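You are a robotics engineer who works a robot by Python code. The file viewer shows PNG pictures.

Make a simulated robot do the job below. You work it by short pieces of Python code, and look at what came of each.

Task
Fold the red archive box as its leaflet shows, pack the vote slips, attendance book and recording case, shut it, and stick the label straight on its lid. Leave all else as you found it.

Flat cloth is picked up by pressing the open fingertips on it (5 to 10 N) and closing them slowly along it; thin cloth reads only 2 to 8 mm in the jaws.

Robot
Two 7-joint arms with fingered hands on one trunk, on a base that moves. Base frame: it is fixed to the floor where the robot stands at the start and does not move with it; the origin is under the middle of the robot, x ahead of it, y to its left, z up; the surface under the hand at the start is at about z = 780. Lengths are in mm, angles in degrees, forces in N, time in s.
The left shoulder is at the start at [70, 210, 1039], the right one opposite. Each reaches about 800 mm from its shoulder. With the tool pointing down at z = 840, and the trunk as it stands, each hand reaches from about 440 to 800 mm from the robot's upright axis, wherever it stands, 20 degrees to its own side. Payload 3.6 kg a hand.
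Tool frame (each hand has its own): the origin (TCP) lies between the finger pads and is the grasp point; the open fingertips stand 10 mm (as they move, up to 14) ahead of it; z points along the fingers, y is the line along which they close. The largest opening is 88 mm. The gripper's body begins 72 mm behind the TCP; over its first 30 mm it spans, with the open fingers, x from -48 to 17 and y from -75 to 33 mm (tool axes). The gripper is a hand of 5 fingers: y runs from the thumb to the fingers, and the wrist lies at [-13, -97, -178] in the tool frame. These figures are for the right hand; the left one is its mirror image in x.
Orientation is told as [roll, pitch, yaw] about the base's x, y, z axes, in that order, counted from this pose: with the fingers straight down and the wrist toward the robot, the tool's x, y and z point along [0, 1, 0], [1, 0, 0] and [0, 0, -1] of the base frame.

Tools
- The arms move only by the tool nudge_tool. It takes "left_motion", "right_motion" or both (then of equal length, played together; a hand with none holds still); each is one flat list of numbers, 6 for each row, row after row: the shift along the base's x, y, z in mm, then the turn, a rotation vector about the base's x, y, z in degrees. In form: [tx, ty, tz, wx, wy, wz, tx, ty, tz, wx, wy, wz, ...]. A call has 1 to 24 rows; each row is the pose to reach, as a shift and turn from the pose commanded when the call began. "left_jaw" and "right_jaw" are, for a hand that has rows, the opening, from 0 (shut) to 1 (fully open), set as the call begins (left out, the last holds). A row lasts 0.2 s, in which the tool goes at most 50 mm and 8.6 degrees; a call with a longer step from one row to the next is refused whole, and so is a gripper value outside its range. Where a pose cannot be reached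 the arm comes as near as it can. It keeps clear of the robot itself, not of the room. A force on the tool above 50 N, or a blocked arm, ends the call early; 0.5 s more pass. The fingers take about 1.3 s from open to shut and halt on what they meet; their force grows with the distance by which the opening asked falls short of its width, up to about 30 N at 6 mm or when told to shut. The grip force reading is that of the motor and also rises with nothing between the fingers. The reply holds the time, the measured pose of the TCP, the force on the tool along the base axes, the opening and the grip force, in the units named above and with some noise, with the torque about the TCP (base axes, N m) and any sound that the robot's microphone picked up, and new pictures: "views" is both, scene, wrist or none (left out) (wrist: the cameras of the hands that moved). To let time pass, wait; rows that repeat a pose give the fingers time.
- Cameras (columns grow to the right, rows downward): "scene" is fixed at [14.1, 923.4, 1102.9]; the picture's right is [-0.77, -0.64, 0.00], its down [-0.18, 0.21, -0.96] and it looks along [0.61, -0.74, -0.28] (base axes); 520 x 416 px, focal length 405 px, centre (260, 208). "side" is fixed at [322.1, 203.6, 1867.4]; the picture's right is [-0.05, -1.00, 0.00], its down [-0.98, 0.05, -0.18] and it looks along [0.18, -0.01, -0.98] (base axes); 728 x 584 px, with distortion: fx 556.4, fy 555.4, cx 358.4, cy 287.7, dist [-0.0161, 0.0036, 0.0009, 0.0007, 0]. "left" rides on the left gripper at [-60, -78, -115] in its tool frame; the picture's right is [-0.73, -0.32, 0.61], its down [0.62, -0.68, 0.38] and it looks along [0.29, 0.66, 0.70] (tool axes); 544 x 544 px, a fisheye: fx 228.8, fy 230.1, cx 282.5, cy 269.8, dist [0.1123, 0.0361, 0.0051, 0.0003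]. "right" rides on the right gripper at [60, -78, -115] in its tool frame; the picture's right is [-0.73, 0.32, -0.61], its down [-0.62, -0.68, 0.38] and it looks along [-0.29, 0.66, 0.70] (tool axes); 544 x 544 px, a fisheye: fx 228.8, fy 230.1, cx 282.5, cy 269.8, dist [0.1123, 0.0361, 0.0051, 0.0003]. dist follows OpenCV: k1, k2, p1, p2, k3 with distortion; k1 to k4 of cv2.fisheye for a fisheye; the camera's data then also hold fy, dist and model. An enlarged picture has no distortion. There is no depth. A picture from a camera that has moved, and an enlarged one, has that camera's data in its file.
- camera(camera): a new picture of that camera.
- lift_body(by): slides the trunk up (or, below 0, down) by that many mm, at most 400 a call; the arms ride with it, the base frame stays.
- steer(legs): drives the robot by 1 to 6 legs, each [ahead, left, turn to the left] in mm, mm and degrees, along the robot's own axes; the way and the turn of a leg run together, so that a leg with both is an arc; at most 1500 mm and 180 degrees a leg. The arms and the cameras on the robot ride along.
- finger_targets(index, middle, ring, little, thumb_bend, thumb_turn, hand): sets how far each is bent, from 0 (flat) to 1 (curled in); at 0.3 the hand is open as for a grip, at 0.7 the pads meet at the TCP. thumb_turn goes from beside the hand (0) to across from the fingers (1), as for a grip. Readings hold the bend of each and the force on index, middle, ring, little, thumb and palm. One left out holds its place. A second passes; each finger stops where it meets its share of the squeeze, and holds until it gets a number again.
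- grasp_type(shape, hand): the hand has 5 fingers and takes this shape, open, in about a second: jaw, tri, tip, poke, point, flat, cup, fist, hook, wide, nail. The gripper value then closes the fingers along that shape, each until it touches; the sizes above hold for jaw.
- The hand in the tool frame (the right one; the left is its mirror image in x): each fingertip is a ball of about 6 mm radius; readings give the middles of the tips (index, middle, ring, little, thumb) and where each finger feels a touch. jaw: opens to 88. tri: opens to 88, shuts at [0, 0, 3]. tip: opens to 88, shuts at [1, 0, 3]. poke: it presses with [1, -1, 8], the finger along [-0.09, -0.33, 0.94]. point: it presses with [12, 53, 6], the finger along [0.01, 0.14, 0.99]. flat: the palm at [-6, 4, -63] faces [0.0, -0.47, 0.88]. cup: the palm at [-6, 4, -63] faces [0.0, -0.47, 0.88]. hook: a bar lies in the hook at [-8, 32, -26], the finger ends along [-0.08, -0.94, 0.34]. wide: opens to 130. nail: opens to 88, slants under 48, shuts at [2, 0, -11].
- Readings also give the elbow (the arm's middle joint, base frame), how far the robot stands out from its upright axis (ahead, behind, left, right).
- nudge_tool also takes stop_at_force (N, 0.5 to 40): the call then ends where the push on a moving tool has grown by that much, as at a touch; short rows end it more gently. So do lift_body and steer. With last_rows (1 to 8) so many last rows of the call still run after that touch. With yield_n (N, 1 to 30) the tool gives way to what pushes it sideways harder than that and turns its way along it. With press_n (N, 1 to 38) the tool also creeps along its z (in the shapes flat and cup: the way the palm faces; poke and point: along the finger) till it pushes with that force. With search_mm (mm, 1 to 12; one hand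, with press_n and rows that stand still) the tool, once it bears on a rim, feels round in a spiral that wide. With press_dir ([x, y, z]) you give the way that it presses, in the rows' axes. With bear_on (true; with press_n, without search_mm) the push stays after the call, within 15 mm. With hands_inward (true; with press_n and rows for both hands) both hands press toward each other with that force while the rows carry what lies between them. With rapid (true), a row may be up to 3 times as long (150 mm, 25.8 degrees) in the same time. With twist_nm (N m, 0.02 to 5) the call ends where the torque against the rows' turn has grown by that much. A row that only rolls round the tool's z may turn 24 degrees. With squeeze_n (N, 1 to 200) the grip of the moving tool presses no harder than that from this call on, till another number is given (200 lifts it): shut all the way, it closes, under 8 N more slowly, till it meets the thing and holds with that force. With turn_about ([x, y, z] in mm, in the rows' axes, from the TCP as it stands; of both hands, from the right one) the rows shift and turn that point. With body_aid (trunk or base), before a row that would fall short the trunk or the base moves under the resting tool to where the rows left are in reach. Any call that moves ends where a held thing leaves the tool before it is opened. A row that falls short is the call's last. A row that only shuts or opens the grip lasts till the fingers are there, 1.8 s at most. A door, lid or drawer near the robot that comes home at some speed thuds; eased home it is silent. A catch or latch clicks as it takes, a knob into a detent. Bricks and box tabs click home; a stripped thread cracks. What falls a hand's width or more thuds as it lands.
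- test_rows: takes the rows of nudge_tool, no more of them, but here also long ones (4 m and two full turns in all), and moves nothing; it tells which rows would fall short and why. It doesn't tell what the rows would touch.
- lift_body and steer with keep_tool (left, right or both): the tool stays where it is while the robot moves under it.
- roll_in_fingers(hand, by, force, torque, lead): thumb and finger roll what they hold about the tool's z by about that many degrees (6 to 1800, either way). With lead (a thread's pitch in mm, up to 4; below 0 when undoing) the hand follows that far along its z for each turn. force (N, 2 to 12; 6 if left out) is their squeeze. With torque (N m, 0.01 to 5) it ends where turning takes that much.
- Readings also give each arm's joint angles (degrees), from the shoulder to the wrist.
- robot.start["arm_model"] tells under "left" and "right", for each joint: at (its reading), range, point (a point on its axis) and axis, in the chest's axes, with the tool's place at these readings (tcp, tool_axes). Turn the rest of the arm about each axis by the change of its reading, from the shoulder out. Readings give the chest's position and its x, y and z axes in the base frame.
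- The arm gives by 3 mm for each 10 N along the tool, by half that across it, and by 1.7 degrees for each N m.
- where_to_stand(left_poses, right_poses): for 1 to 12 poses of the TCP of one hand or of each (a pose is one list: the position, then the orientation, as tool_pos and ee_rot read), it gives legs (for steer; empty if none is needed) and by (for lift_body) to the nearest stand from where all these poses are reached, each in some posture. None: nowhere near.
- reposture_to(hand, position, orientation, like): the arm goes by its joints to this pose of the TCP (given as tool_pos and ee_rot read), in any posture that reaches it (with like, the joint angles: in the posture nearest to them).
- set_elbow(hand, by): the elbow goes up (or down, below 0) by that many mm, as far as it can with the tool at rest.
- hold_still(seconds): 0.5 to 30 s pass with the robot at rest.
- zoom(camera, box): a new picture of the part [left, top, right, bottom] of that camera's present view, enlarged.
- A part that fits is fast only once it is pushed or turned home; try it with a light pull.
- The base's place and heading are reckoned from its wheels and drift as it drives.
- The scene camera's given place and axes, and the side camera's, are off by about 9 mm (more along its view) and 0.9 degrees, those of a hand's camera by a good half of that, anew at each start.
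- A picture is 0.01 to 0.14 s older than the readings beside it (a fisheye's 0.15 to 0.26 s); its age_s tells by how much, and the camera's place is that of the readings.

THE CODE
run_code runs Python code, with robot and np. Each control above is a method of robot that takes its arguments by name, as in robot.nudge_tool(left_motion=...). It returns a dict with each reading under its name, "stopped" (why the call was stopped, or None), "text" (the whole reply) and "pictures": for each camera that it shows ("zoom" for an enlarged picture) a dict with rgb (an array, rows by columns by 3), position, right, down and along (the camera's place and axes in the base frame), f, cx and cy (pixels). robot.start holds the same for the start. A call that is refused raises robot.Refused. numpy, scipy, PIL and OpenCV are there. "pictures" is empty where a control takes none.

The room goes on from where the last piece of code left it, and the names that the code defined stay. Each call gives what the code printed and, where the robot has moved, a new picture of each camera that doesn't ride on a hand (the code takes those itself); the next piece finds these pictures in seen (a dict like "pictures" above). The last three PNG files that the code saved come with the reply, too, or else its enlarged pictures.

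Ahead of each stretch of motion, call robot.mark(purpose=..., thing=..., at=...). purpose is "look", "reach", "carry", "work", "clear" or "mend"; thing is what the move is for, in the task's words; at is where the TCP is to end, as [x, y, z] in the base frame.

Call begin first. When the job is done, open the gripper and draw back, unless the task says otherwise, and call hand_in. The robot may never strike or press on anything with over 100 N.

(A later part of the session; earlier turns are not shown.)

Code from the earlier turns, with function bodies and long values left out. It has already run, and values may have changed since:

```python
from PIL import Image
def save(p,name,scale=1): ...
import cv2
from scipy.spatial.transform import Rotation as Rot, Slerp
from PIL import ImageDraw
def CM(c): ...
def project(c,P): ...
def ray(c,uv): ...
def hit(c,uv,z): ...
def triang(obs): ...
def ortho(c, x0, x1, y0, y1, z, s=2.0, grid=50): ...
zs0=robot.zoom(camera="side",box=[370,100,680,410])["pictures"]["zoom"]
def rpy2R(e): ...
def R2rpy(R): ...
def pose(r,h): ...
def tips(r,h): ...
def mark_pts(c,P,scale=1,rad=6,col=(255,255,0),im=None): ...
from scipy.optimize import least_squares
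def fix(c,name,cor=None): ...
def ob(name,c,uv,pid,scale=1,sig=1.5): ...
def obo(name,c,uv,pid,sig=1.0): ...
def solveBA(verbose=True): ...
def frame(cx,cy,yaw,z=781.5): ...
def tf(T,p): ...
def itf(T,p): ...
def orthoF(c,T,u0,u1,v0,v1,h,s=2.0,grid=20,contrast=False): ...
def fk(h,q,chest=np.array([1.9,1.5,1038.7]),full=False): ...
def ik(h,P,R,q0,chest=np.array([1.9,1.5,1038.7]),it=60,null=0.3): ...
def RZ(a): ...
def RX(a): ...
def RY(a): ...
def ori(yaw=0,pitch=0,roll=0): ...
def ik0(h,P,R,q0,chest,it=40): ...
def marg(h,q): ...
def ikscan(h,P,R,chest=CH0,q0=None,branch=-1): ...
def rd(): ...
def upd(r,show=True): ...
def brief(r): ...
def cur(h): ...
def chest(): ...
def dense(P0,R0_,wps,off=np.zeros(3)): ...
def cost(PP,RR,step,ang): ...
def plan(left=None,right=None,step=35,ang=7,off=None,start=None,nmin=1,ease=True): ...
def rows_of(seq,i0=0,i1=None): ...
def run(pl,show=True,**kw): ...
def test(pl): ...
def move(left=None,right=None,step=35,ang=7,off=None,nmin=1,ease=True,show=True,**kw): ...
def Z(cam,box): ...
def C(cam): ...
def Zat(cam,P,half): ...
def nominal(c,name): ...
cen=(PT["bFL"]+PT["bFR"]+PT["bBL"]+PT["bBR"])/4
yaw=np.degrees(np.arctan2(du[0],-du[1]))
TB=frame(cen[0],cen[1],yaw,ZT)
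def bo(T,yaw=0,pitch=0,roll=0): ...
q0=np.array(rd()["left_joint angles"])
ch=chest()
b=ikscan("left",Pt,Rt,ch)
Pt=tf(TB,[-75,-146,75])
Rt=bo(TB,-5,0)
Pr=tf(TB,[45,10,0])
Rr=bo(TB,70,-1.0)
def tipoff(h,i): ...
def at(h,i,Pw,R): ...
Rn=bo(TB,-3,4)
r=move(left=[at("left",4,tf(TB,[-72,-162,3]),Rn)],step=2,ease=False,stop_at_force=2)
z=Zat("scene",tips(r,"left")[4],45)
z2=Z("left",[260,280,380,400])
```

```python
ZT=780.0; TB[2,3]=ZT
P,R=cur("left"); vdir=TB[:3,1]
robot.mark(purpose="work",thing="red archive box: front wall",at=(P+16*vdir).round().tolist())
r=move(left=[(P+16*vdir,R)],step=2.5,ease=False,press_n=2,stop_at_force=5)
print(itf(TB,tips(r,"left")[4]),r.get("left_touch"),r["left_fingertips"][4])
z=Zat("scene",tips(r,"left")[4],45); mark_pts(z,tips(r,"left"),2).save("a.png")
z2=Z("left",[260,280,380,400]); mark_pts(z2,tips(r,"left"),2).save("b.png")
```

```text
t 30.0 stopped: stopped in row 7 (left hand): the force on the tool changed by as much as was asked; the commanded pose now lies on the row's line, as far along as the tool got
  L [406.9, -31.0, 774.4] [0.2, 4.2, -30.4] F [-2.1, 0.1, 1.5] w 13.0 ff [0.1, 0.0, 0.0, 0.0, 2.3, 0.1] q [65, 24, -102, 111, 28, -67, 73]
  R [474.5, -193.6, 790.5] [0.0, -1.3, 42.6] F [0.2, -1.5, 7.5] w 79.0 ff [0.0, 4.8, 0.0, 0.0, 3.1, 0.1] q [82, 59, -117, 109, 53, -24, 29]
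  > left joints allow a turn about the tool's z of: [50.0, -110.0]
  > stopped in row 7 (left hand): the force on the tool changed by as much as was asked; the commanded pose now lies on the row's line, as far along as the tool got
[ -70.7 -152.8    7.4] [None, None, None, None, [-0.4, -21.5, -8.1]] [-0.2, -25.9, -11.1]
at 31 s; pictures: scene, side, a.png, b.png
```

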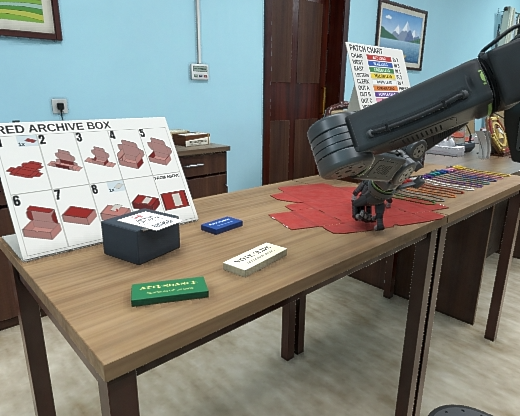

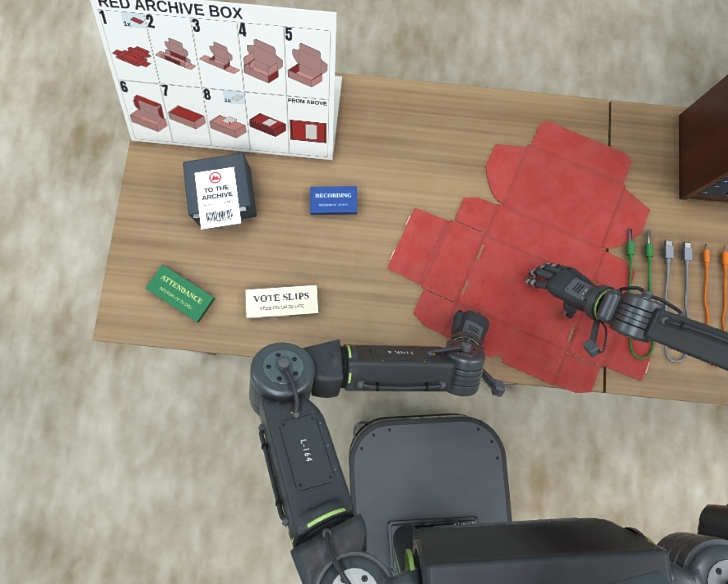

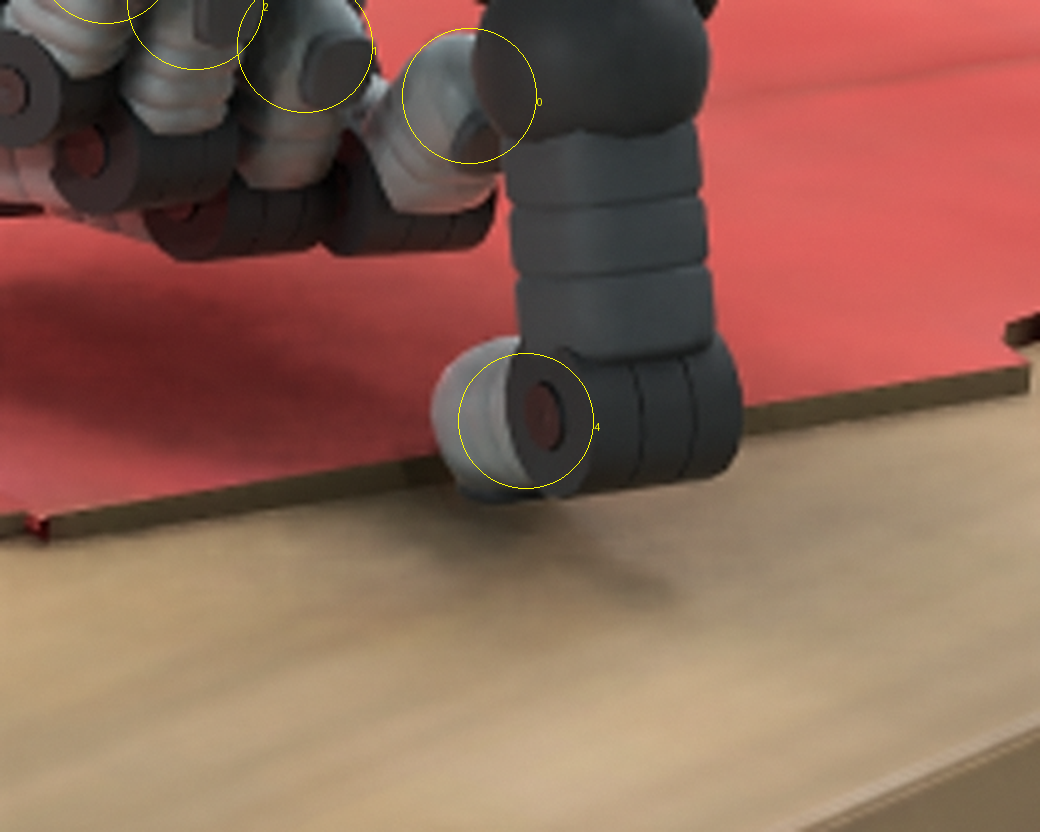

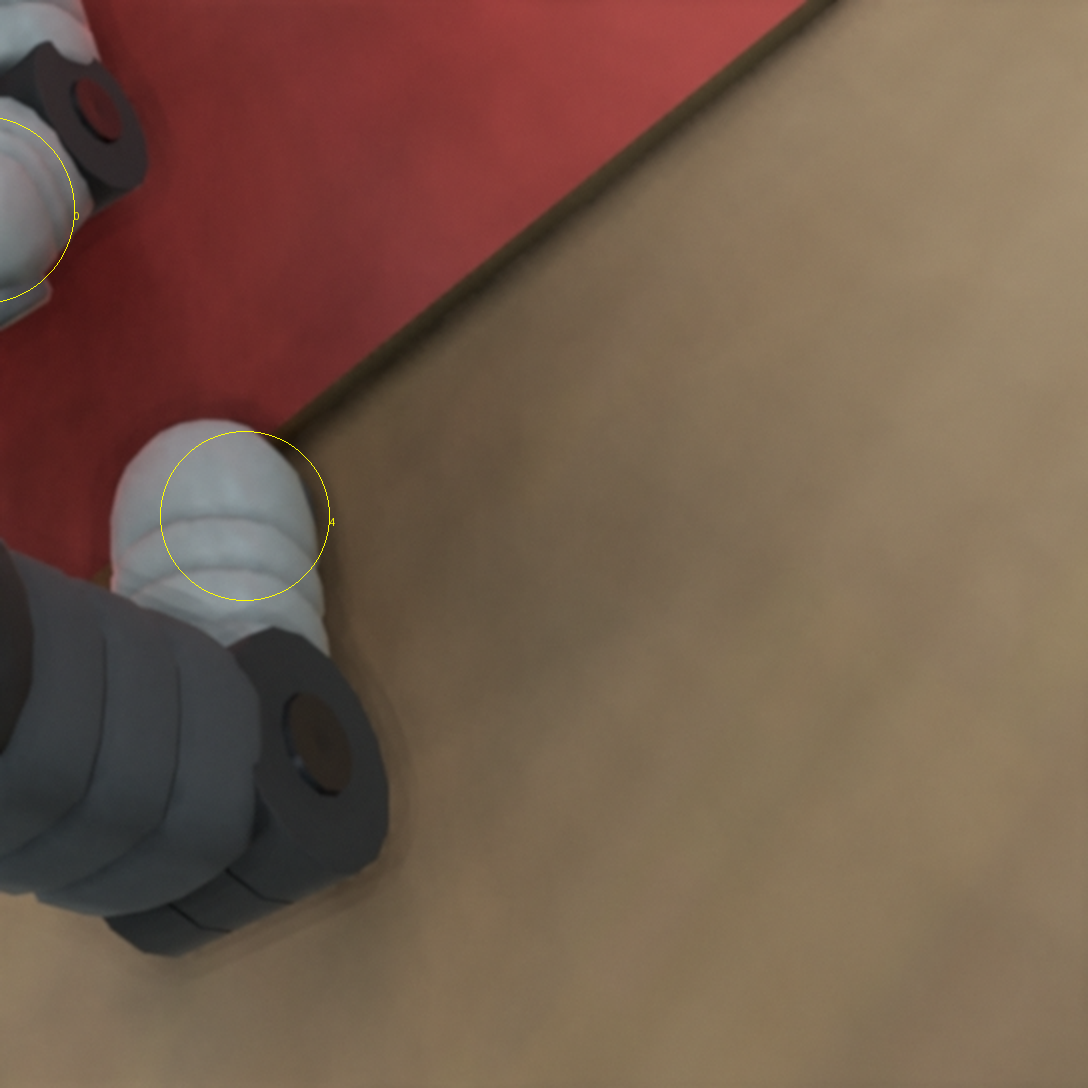

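```python
t0=itf(TB,tips(rd(),"left")[4])
w=[at("left",4,tf(TB,t0+[0,0.8,1.5]),bo(TB,-3,-3)),at("left",4,tf(TB,t0+[0,1.6,5]),bo(TB,-3,-7)),at("left",4,tf(TB,t0+[0,3.2,13]),bo(TB,-3,-9))]
r=move(left=w,step=2,ang=2.5,ease=False,off={"left":tipoff("left",4)})
print(itf(TB,tips(r,"left")[4]),r.get("left_touch"),r["left_fingertips"][4])
z=Zat("scene",tips(r,"left")[4],60); mark_pts(z,tips(r,"left"),2).save("a.png")
z2=Z("left",[240,260,400,420]); mark_pts(z2,tips(r,"left"),2).save("b.png")
```

```text
t 35.8 stopped: None
  L [412.8, -34.5, 792.7] [0.1, -8.9, -30.5] F [-0.1, -0.3, 0.0] w 13.0 ff [0.0, 0.1, 0.1, 0.0, 0.1, 0.0] q [60, 28, -102, 118, 9, -66, 79]
  R [474.5, -193.9, 790.8] [0.0, -1.4, 42.6] F [-1.1, -1.3, 7.8] w 78.0 ff [0.1, 5.9, 0.0, 0.1, 2.0, 0.0] q [82, 59, -117, 109, 53, -24, 29]
  > left joints allow a turn about the tool's z of: [70.0, -20.0]
[ -70.9 -147.4   20.2] None [0.2, -25.0, -11.5]
at 37 s; pictures: scene, side, a.png, b.png
```

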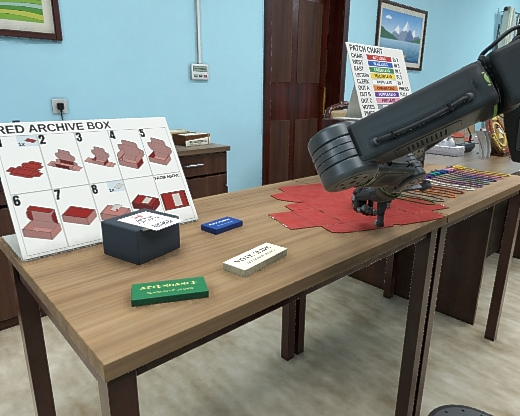

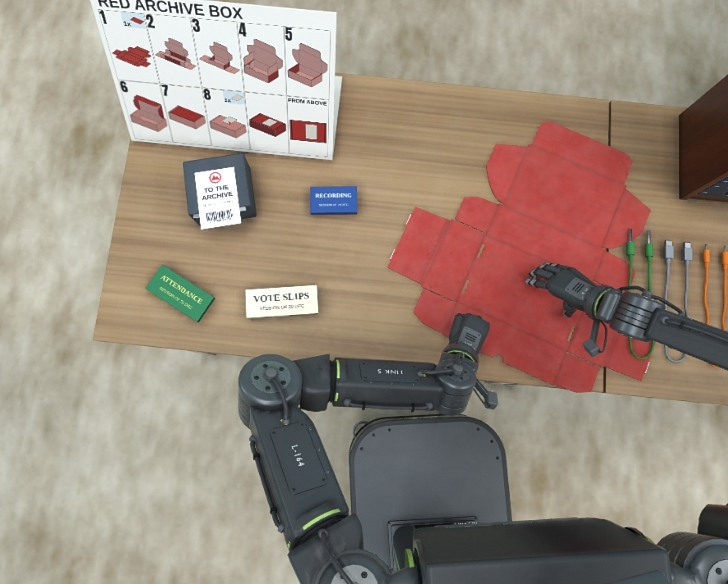

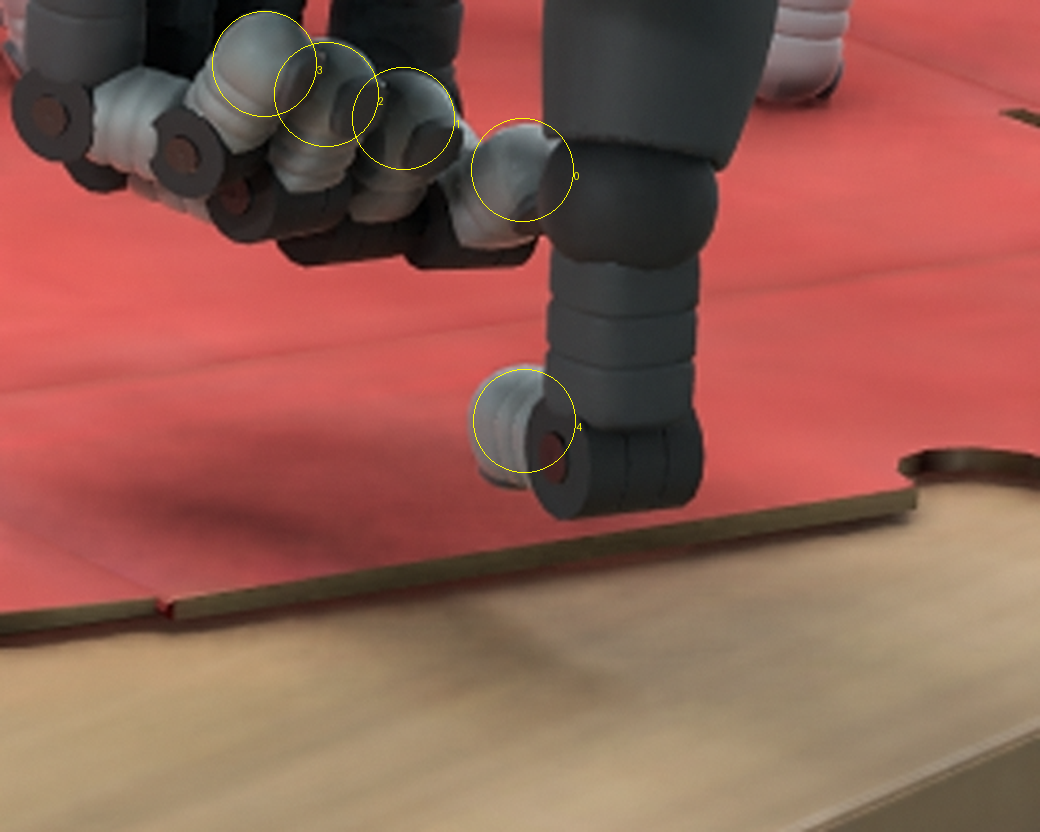

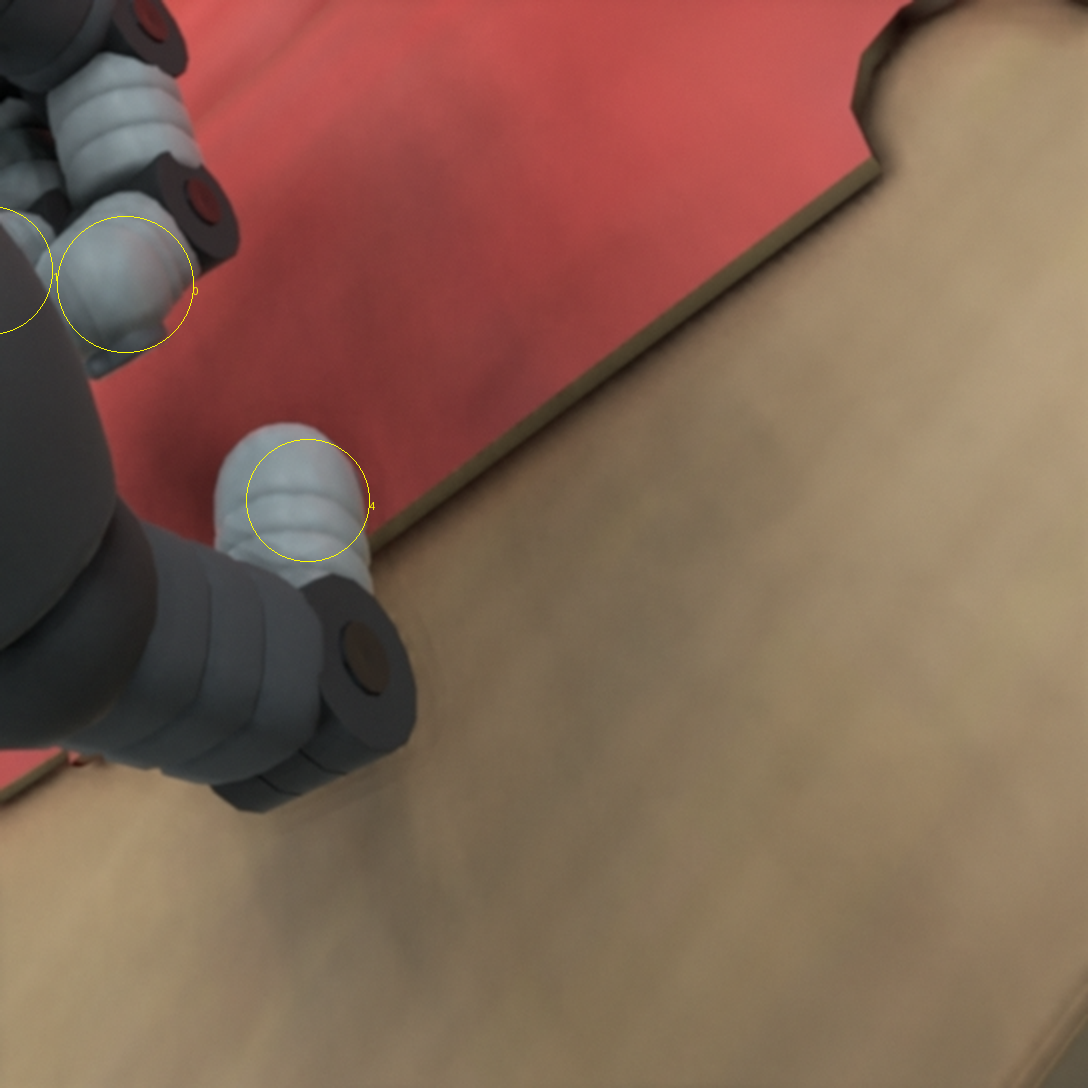

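```python
TH=3.0; HU=117.5; HV=75.3
def mir(p): return [(-a,b) for a,b in p][::-1]
notch=[(11*np.cos(a),-148+11*np.sin(a)) for a in np.linspace(np.pi,0,7)]
earF=[(115.5,-78.5),(115.5,-146.5),(160,-143.5),(185.5,-131),(185.5,-79)]
earB=[(115.5,78.5),(185.5,79),(185.5,130),(160,142.5),(115.5,145)]
dust=[(107.7,150),(118,152),(128,156.5),(139,165),(150,177),(160,192),(170.7,211.5),(170.7,265),(107.7,287)]
tuck=[(-103,293.5),(103,293.5),(103,340),(101,349),(96,355.5),(90,359),(82,360.5),(-82,360.5),(-90,359),(-96,355.5),(-101,349),(-103,340)]
outer=[(HU,-76.5),(192,-76.5),(192,76.5),(HU,76.5)]; spine=[(192,-72.3),(197.5,-72.3),(197.5,72.3),(192,72.3)]
inner=[(197.5,-72),(268,-69),(268,69),(197.5,72)]
# name: parent, hinge point, outward direction, polygon
PAN={"base":(None,None,None,[(-HU,-HV),(HU,-HV),(HU,HV),(-HU,HV)]),
"F":("base",(0,-HV),(0,-1),[(-115.5,-HV),(-115.5,-148)]+notch+[(115.5,-148),(115.5,-HV)]),
"B":("base",(0,HV),(0,1),[(-115.5,HV),(115.5,HV),(115.5,146.5),(-115.5,146.5)]),
"lid":("B",(0,146.5),(0,1),[(-107.7,146.5),(107.7,146.5),(107.7,293.5),(-107.7,293.5)]),
"tuck":("lid",(0,293.5),(0,1),tuck)}
for s,sg in (("R",1),("L",-1)):
    m=(lambda p:p) if sg>0 else mir
    PAN["eF"+s]=("F",(sg*115.5,0),(sg,0),m(earF)); PAN["eB"+s]=("B",(sg*115.5,0),(sg,0),m(earB))
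    PAN["d"+s]=("lid",(sg*107.7,0),(sg,0),m(dust)); PAN["S"+s]=("base",(sg*HU,0),(sg,0),m(outer))
    PAN["p"+s]=("S"+s,(sg*192,0),(sg,0),m(spine)); PAN["i"+s]=("p"+s,(sg*197.5,0),(sg,0),m(inner))
BX={k:0.0 for k in PAN if k!="base"}; BX.update(x=cen[0],y=cen[1],yaw=yaw)
def boxT(b): return frame(b["x"],b["y"],b["yaw"],ZT)
def panT(b):
    T={"base":boxT(b)}
    for k,(par,hp,d,poly) in PAN.items():
        if par is None: continue
        ax=np.cross([d[0],d[1],0],[0,0,1]); R=Rot.from_rotvec(ax*np.radians(b[k])).as_matrix(); h=np.array([hp[0],hp[1],TH/2])
        M=np.eye(4); M[:3,:3]=R; M[:3,3]=h-R@h; T[k]=T[par]@M
    return T
def ppt(b,k,uvw,T=None): return tf((T or panT(b))[k],np.array(uvw,float))
def draw(c,b,scale=1,im=None,col=(0,255,255),names=None):
    if im is None:
        im=Image.fromarray(c["rgb"]); im=im.resize((int(im.width*scale),int(im.height*scale)),Image.LANCZOS)
    d=ImageDraw.Draw(im); T=panT(b)
    for k in (names or PAN):
        poly=np.array(PAN[k][3],float); side=TH if itf(T[k],c["position"])[2]>TH/2 else 0
        pts=np.concatenate([np.linspace(poly[i],poly[(i+1)%len(poly)],max(2,int(np.linalg.norm(poly[i]-poly[(i+1)%len(poly)])/4)),endpoint=False) for i in range(len(poly))])
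        W=tf(T[k],np.c_[pts,np.full(len(pts),side)]); uv=(project(c,W)+0.5)*scale-0.5
        ok=(W-c["position"])@c["along"]>5
        for (x,y),o in zip(uv,ok):
            if o: d.ellipse([x-0.8,y-0.8,x+0.8,y+0.8],fill=col)
    return im
def redness(c):
    a=c["rgb"].astype(np.float32); return cv2.GaussianBlur((a[...,0]-a[...,1])/(a[...,0]+a[...,1]+25),(0,0),0.8)
def fit_edges(cams,b,params,names,rng=(7,4,2.5),verbose=True):
    b=dict(b); RED=[redness(c) for c in cams]
    for rg in rng:
        T=panT(b); data=[]
        for c,red in zip(cams,RED):
            for k in names:
                poly=np.array(PAN[k][3],float); side=TH if itf(T[k],c["position"])[2]>TH/2 else 0
                area=np.sum(poly[:,0]*np.roll(poly[:,1],-1)-poly[:,1]*np.roll(poly[:,0],-1)); cp=tf(T[k],np.r_[poly.mean(0),side])
                for i in range(len(poly)):
                    p,q=poly[i],poly[(i+1)%len(poly)]; L=np.linalg.norm(q-p); t=(q-p)/L; n=np.array([t[1],-t[0]])*np.sign(area)
                    for s in np.arange(3,L-2,5):
                        m=np.r_[p+t*s,side]; W=tf(T[k],[m,m+np.r_[t,0],m+np.r_[n,0]]); uv=project(c,W)
                        ppm=c["f"]/np.linalg.norm(W[0]-c["position"])
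                        tt=uv[1]-uv[0]; tt/=np.linalg.norm(tt); nn=np.array([tt[1],-tt[0]]); nn*=np.sign(nn@(uv[2]-uv[0]))
                        ss=np.arange(-rg*ppm-3,rg*ppm+3,0.5); xy=(uv[0]+ss[:,None]*nn).astype(np.float32)
                        if xy.min()<1 or xy[:,0].max()>red.shape[1]-2 or xy[:,1].max()>red.shape[0]-2: continue
                        pr=cv2.remap(red,xy[None,:,0],xy[None,:,1],cv2.INTER_LINEAR)[0]
                        g=pr[:-6]-pr[6:]; j=g.argmax()
                        if g[j]>0.1 and pr[j]>0.24 and pr[j+6]<0.22 and 0<j<len(g)-1: data.append((c,k,m,xy[j+3],nn,ppm))
        def res(x):
            bb=dict(b); bb.update(zip(params,x)); T=panT(bb)
            return np.array([(project(c,tf(T[k],m))-xy)@nn/ppm for c,k,m,xy,nn,ppm in data]+[(xx-b[p])*0.01 for xx,p in zip(x,params)])
        s=least_squares(res,[b[p] for p in params],loss="cauchy",f_scale=0.7); b.update(zip(params,map(float,s.x)))
    if verbose: print("fit n=%d med=%.2f"%(len(data),np.median(np.abs(s.fun))),{p:round(b[p],1) for p in params})
    return b
FLAT=["iL","iR","SL","SR","eBL","eBR","dL","dR","tuck"]
b0=fit_edges([fix(zs0,"side")],BX,["x","y","yaw"],FLAT+["F","eFL","eFR"])
zz=Z("side",[370,100,680,410]); BX=fit_edges([zz],BX,["x","y","yaw"],FLAT); TB=boxT(BX)
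draw(zz,BX,2).save("a.png")
zl=Z("left",[260,240,420,400]); bl=fit_edges([zl],BX,["F","x"],["F"]); draw(zl,BX,2).save("b.png")
z=Zat("scene",tf(TB,[-100,-140,5]),45); save(z,"c.png",2)
print(itf(TB,tips(rd(),"left")[4]))
```

```text
fit n=323 med=0.75 {'x': 488.6, 'y': -149.6, 'yaw': -27.5}
fit n=259 med=0.96 {'x': 492.3, 'y': -150.6, 'yaw': -27.9}
fit n=20 med=0.06 {'F': 6.3, 'x': 487.5}
[ -66.8 -151.1   20.2]
at 42 s; pictures: a.png, b.png, c.png
```

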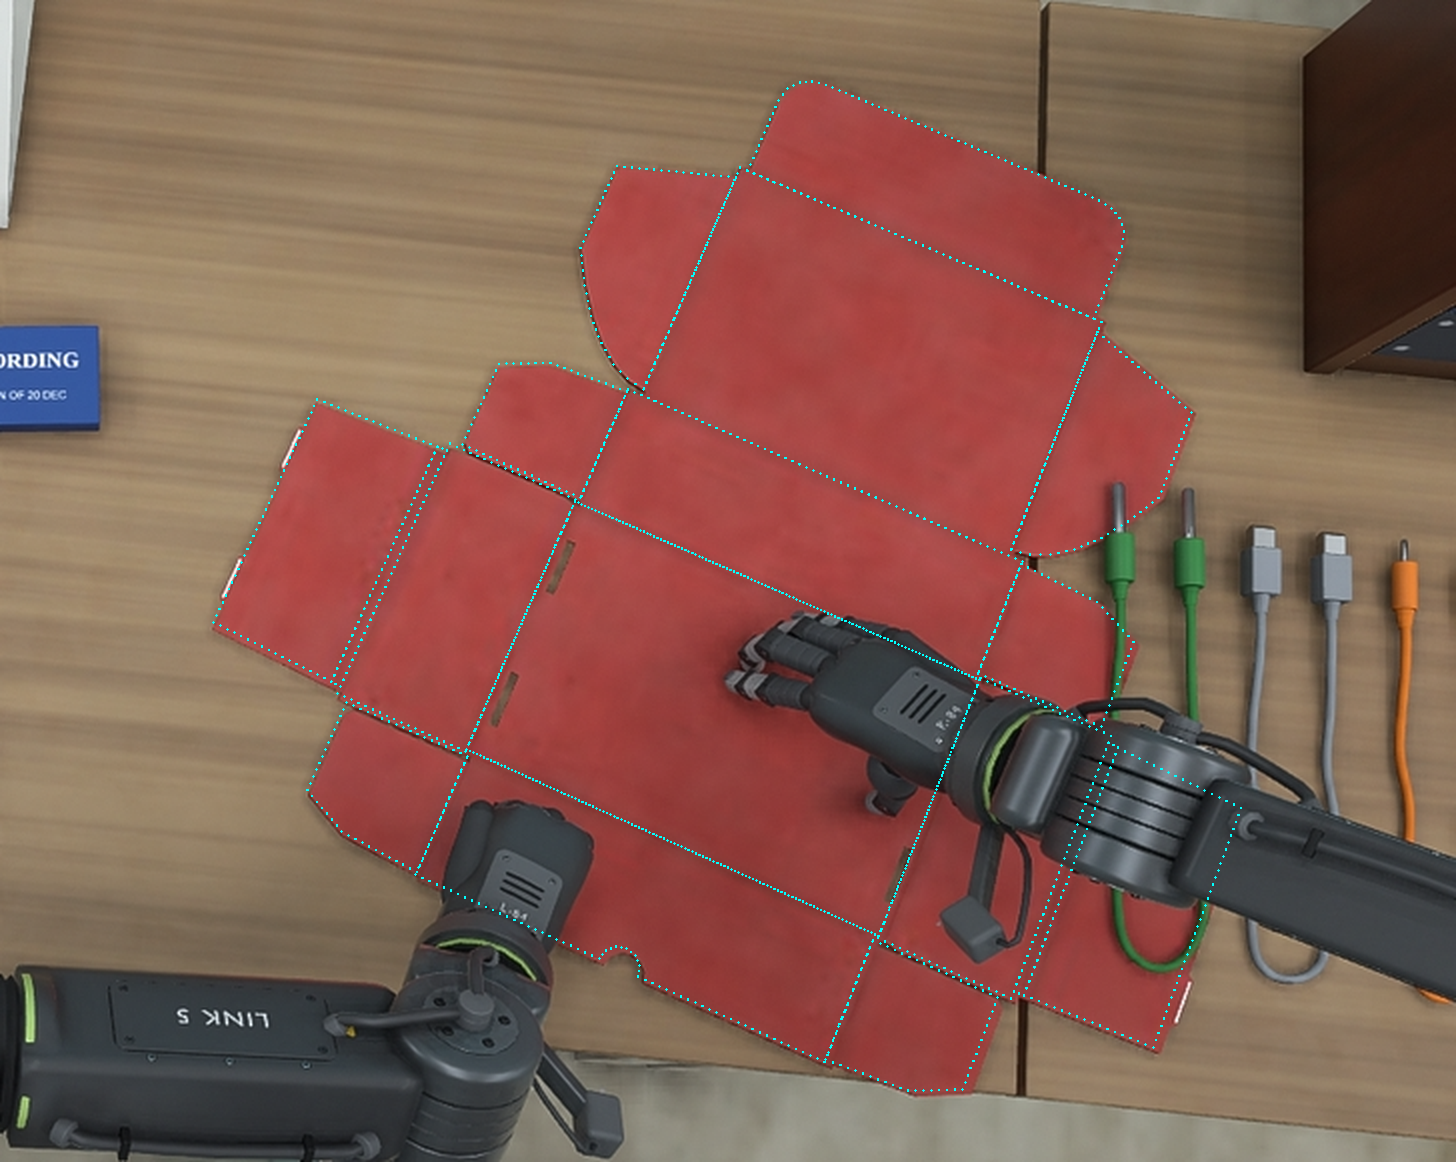

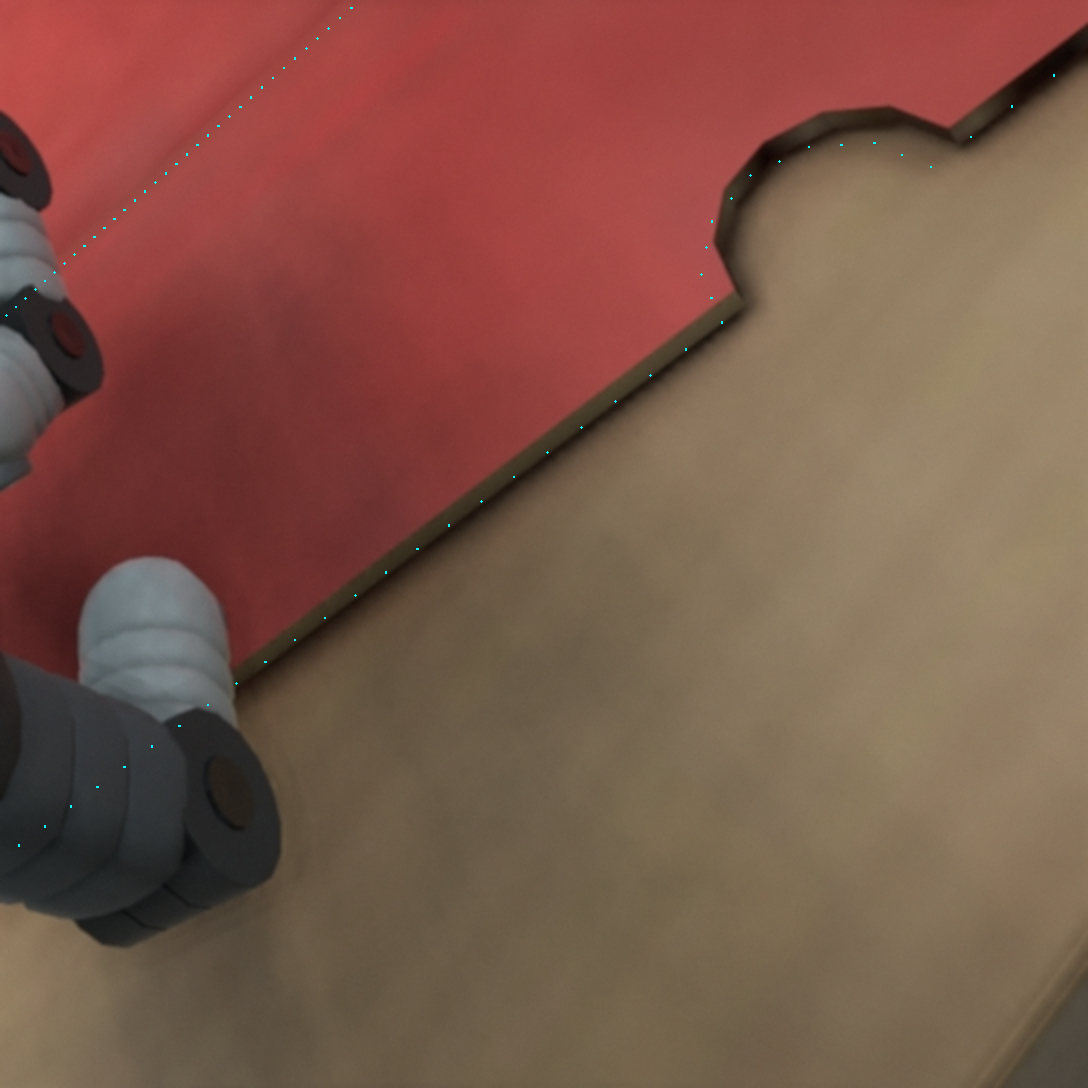

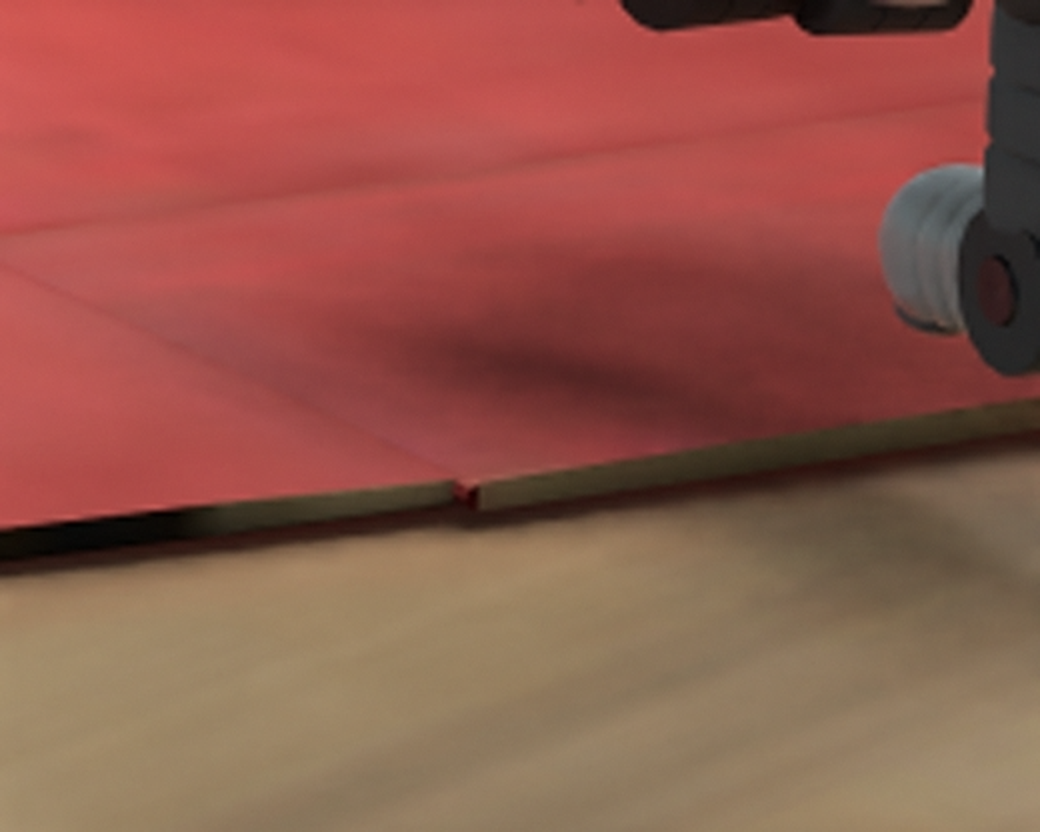

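```python
robot.mark(purpose="mend",thing="red archive box: front wall",at=at("left",4,tf(TB,[-68,-154,7]),bo(TB,0,-2))[0].round().tolist())
upd(robot.nudge_tool(right_motion=[0]*12,press_n=13,bear_on=True),False)
Rn=bo(TB,0,-2); o={"left":tipoff("left",4)}
move(left=[at("left",4,tf(TB,[-68,-160,14]),Rn),at("left",4,tf(TB,[-68,-161,7.5]),Rn),at("left",4,tf(TB,[-68,-158,6.3]),Rn)],step=6,ang=4,off=o)
P,R=cur("left"); vdir=TB[:3,1]
r=move(left=[(P+8*vdir,R)],step=1.5,ease=False,stop_at_force=2.5)
print(itf(TB,tips(r,"left")[4]),r.get("left_touch"),r["left_fingertips"][4])
robot.mark(purpose="work",thing="red archive box: front wall",at=(P+[0,0,15]).round().tolist())
P,R=cur("left")
r=move(left=[(P+[0,0,14]+1.5*vdir,R)],step=1.8,ease=False,press_n=3,press_dir=vdir.tolist())
print(itf(TB,tips(r,"left")[4]),r.get("left_touch"),r["left_fingertips"][4])
z=Zat("scene",tips(r,"left")[4],60); mark_pts(z,tips(r,"left"),2).save("a.png")
z2=Z("left",[240,260,400,420]); mark_pts(z2,tips(r,"left"),2).save("b.png")
```

```text
t 44.8 stopped: None
  L [406.7, -27.4, 776.2] [0.0, -2.0, -27.9] F [-0.7, -0.2, 0.7] w 12.9 ff [0.0, 0.0, 0.1, 0.0, 0.6, 0.0] q [61, 26, -102, 115, 17, -68, 78]
  R [474.4, -193.6, 790.8] [0.0, -1.6, 42.5] F [-2.4, -2.6, 14.0] w 78.0 ff [0.0, 9.0, 0.0, 0.0, 4.0, 0.1] q [81, 59, -116, 109, 52, -24, 29]
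  > left joints allow a turn about the tool's z of: [60.0, -20.0]
t 46.2 stopped: stopped in row 4 (left hand): the force on the tool changed by as much as was asked; the commanded pose now lies on the row's line, as far along as the tool got
  L [408.8, -26.4, 775.7] [-0.1, -1.9, -27.9] F [0.3, -1.3, 0.6] w 12.3 ff [0.0, 0.0, 0.0, 0.1, 1.0, 0.1] q [61, 26, -102, 114, 17, -68, 78]
  R [474.5, -193.6, 790.7] [0.0, -1.5, 42.5] F [-2.5, -2.4, 13.6] w 78.0 ff [0.1, 8.3, 0.0, 0.0, 4.7, 0.1] q [81, 59, -116, 109, 52, -24, 29]
  > left joints allow a turn about the tool's z of: [60.0, -20.0]
  > stopped in row 4 (left hand): the force on the tool changed by as much as was asked; the commanded pose now lies on the row's line, as far along as the tool got
[ -71.1 -155.9    7.4] [None, None, None, None, [-0.3, -24.3, -5.5]] [0.4, -23.5, -12.5]
t 48.5 stopped: None
  L [414.8, -31.8, 788.0] [-0.1, -2.0, -27.9] F [-0.2, -0.9, 0.4] w 13.2 ff [0.1, 0.1, 0.0, 0.0, 0.1, 0.0] q [63, 25, -101, 115, 20, -68, 77]
  R [474.5, -193.1, 790.2] [0.1, -1.0, 42.5] F [-1.2, -1.9, 12.1] w 77.7 ff [0.0, 7.0, 0.0, 0.0, 5.3, 0.0] q [82, 59, -117, 109, 53, -24, 29]
  > left joints allow a turn about the tool's z of: [50.0, -100.0]
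[ -68.6 -149.7   18.5] None [-0.1, -25.2, -11.4]
at 49 s; pictures: scene, side, a.png, b.png
```

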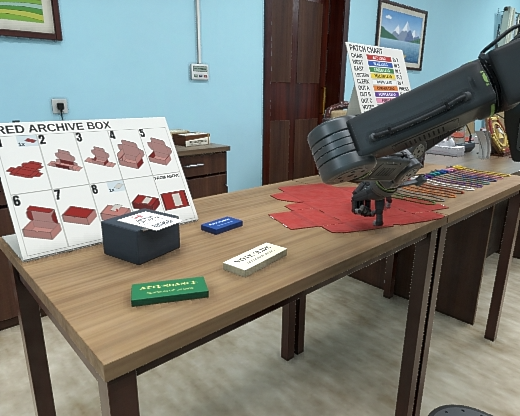

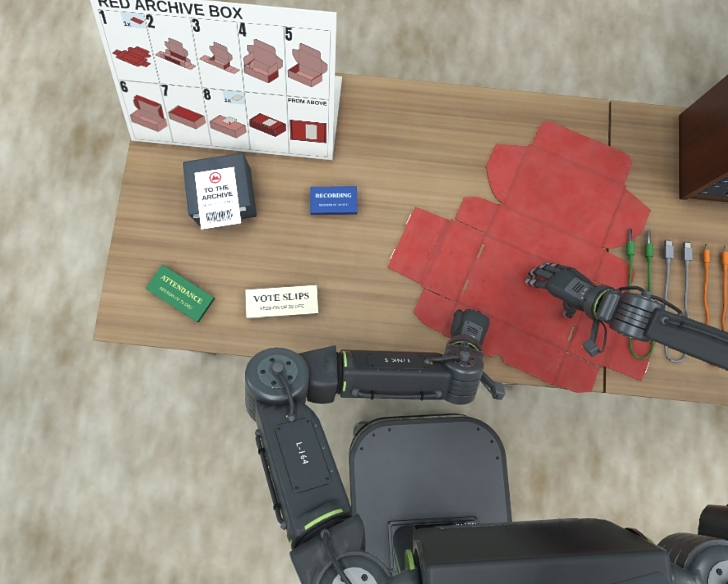

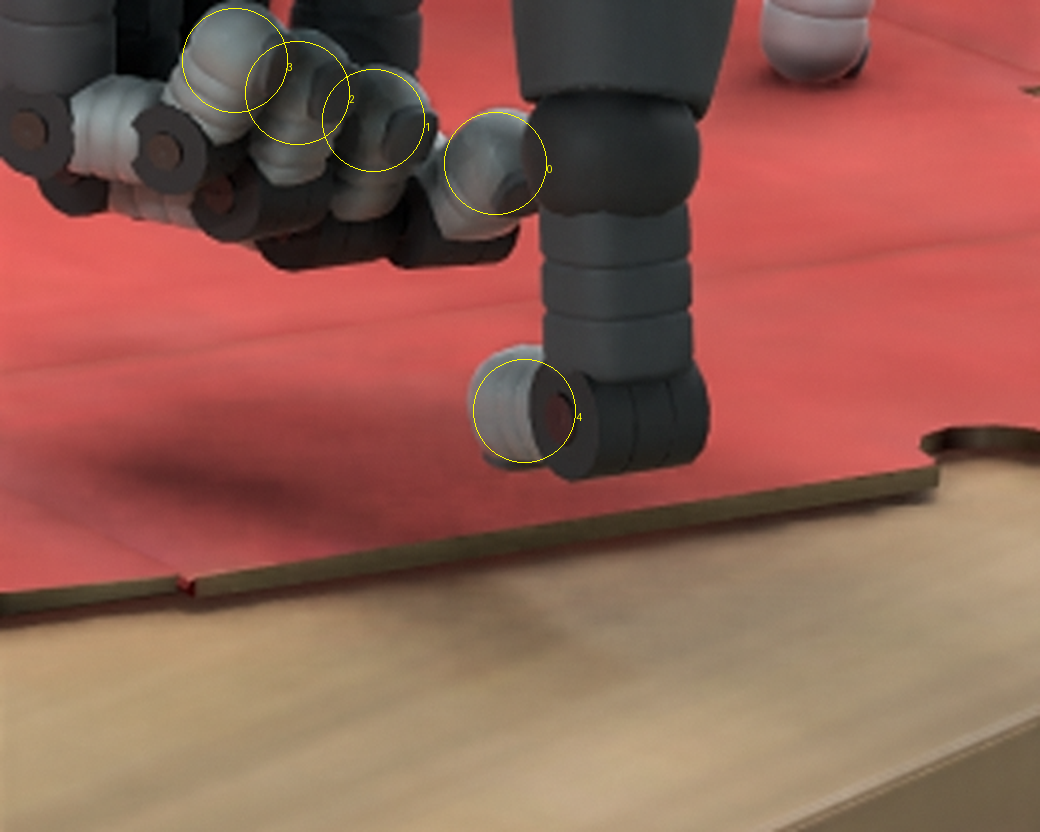

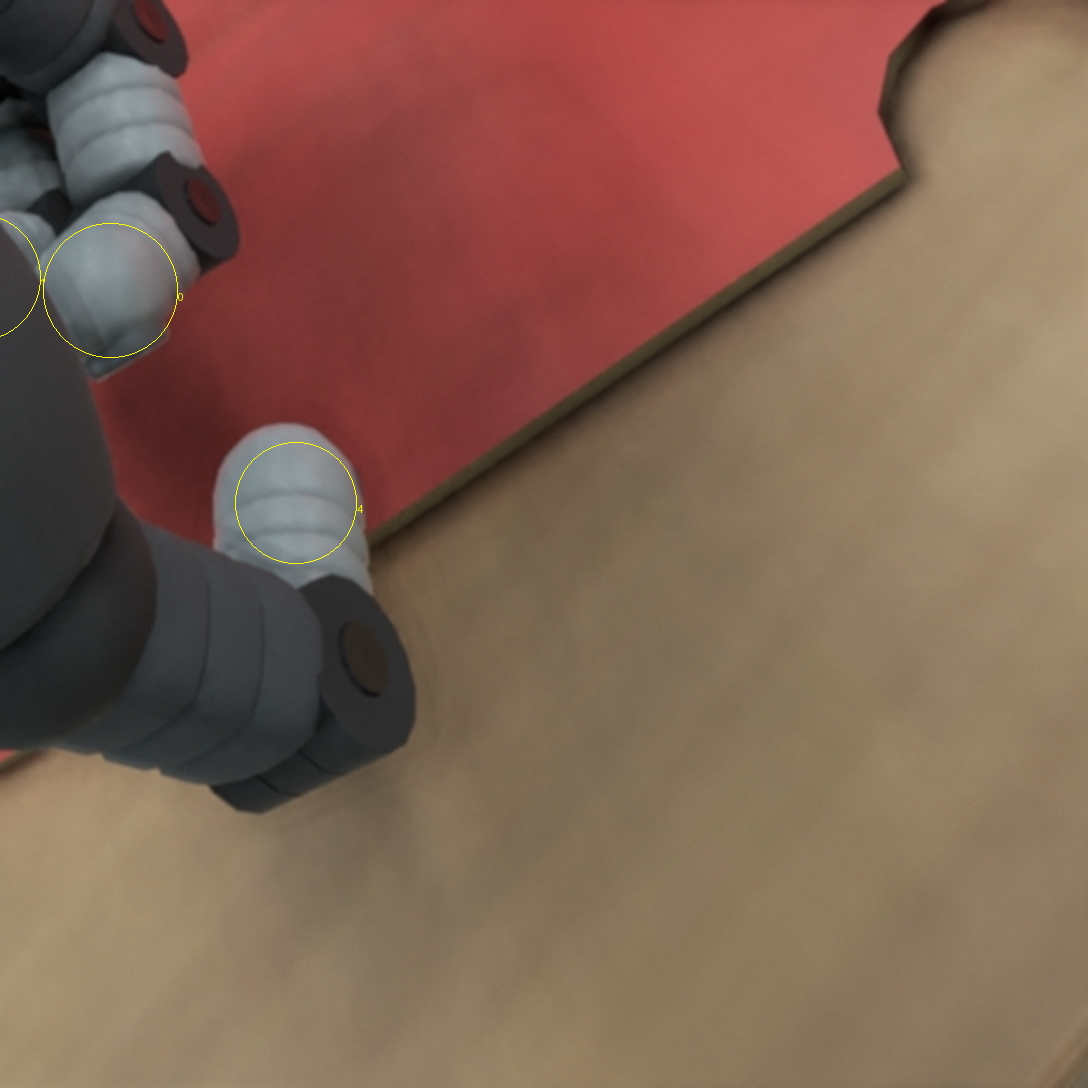

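```python
TH4=np.array([0,-24.9,-12.0])
def att(off,Pw,R): return (np.array(Pw,float)-R@off,R)
robot.mark(purpose="mend",thing="red archive box: front wall",at=att(TH4,tf(TB,[-68,-151,7]),bo(TB,0,0))[0].round().tolist())
Rn=bo(TB,0,0); o={"left":TH4}
move(left=[att(TH4,tf(TB,[-68,-160,13]),Rn),att(TH4,tf(TB,[-68,-161,7.5]),Rn),att(TH4,tf(TB,[-68,-157,6.4]),Rn),att(TH4,tf(TB,[-68,-151,6.4]),Rn)],step=4,ang=4,off=o)
r=rd(); print(itf(TB,tips(r,"left")[4]),r.get("left_touch"),r["left_fingertips"][4])
z=Zat("scene",tips(r,"left")[4],40); save(z,"a.png",2)
z2=Z("left",[280,300,370,390]); save(z2,"b.png",2)
```

```text
t 51.9 stopped: None
  L [411.7, -30.6, 775.6] [0.1, 0.1, -27.8] F [-3.7, 3.2, 3.2] w 13.6 ff [0.1, 0.0, 0.1, 0.0, 7.0, 0.0] q [62, 25, -101, 113, 21, -68, 76]
  R [475.8, -193.6, 790.5] [-0.1, -1.5, 42.5] F [0.1, -1.9, 13.2] w 77.9 ff [0.0, 7.9, 0.0, 0.0, 4.9, 0.0] q [81, 59, -116, 109, 52, -24, 29]
  > left joints allow a turn about the tool's z of: [50.0, -20.0]
[ -68.1 -153.6    6.5] [None, None, None, None, [0.7, -22.5, -6.6]] [-0.2, -26.2, -10.9]
at 53 s; pictures: scene, side, a.png, b.png
```

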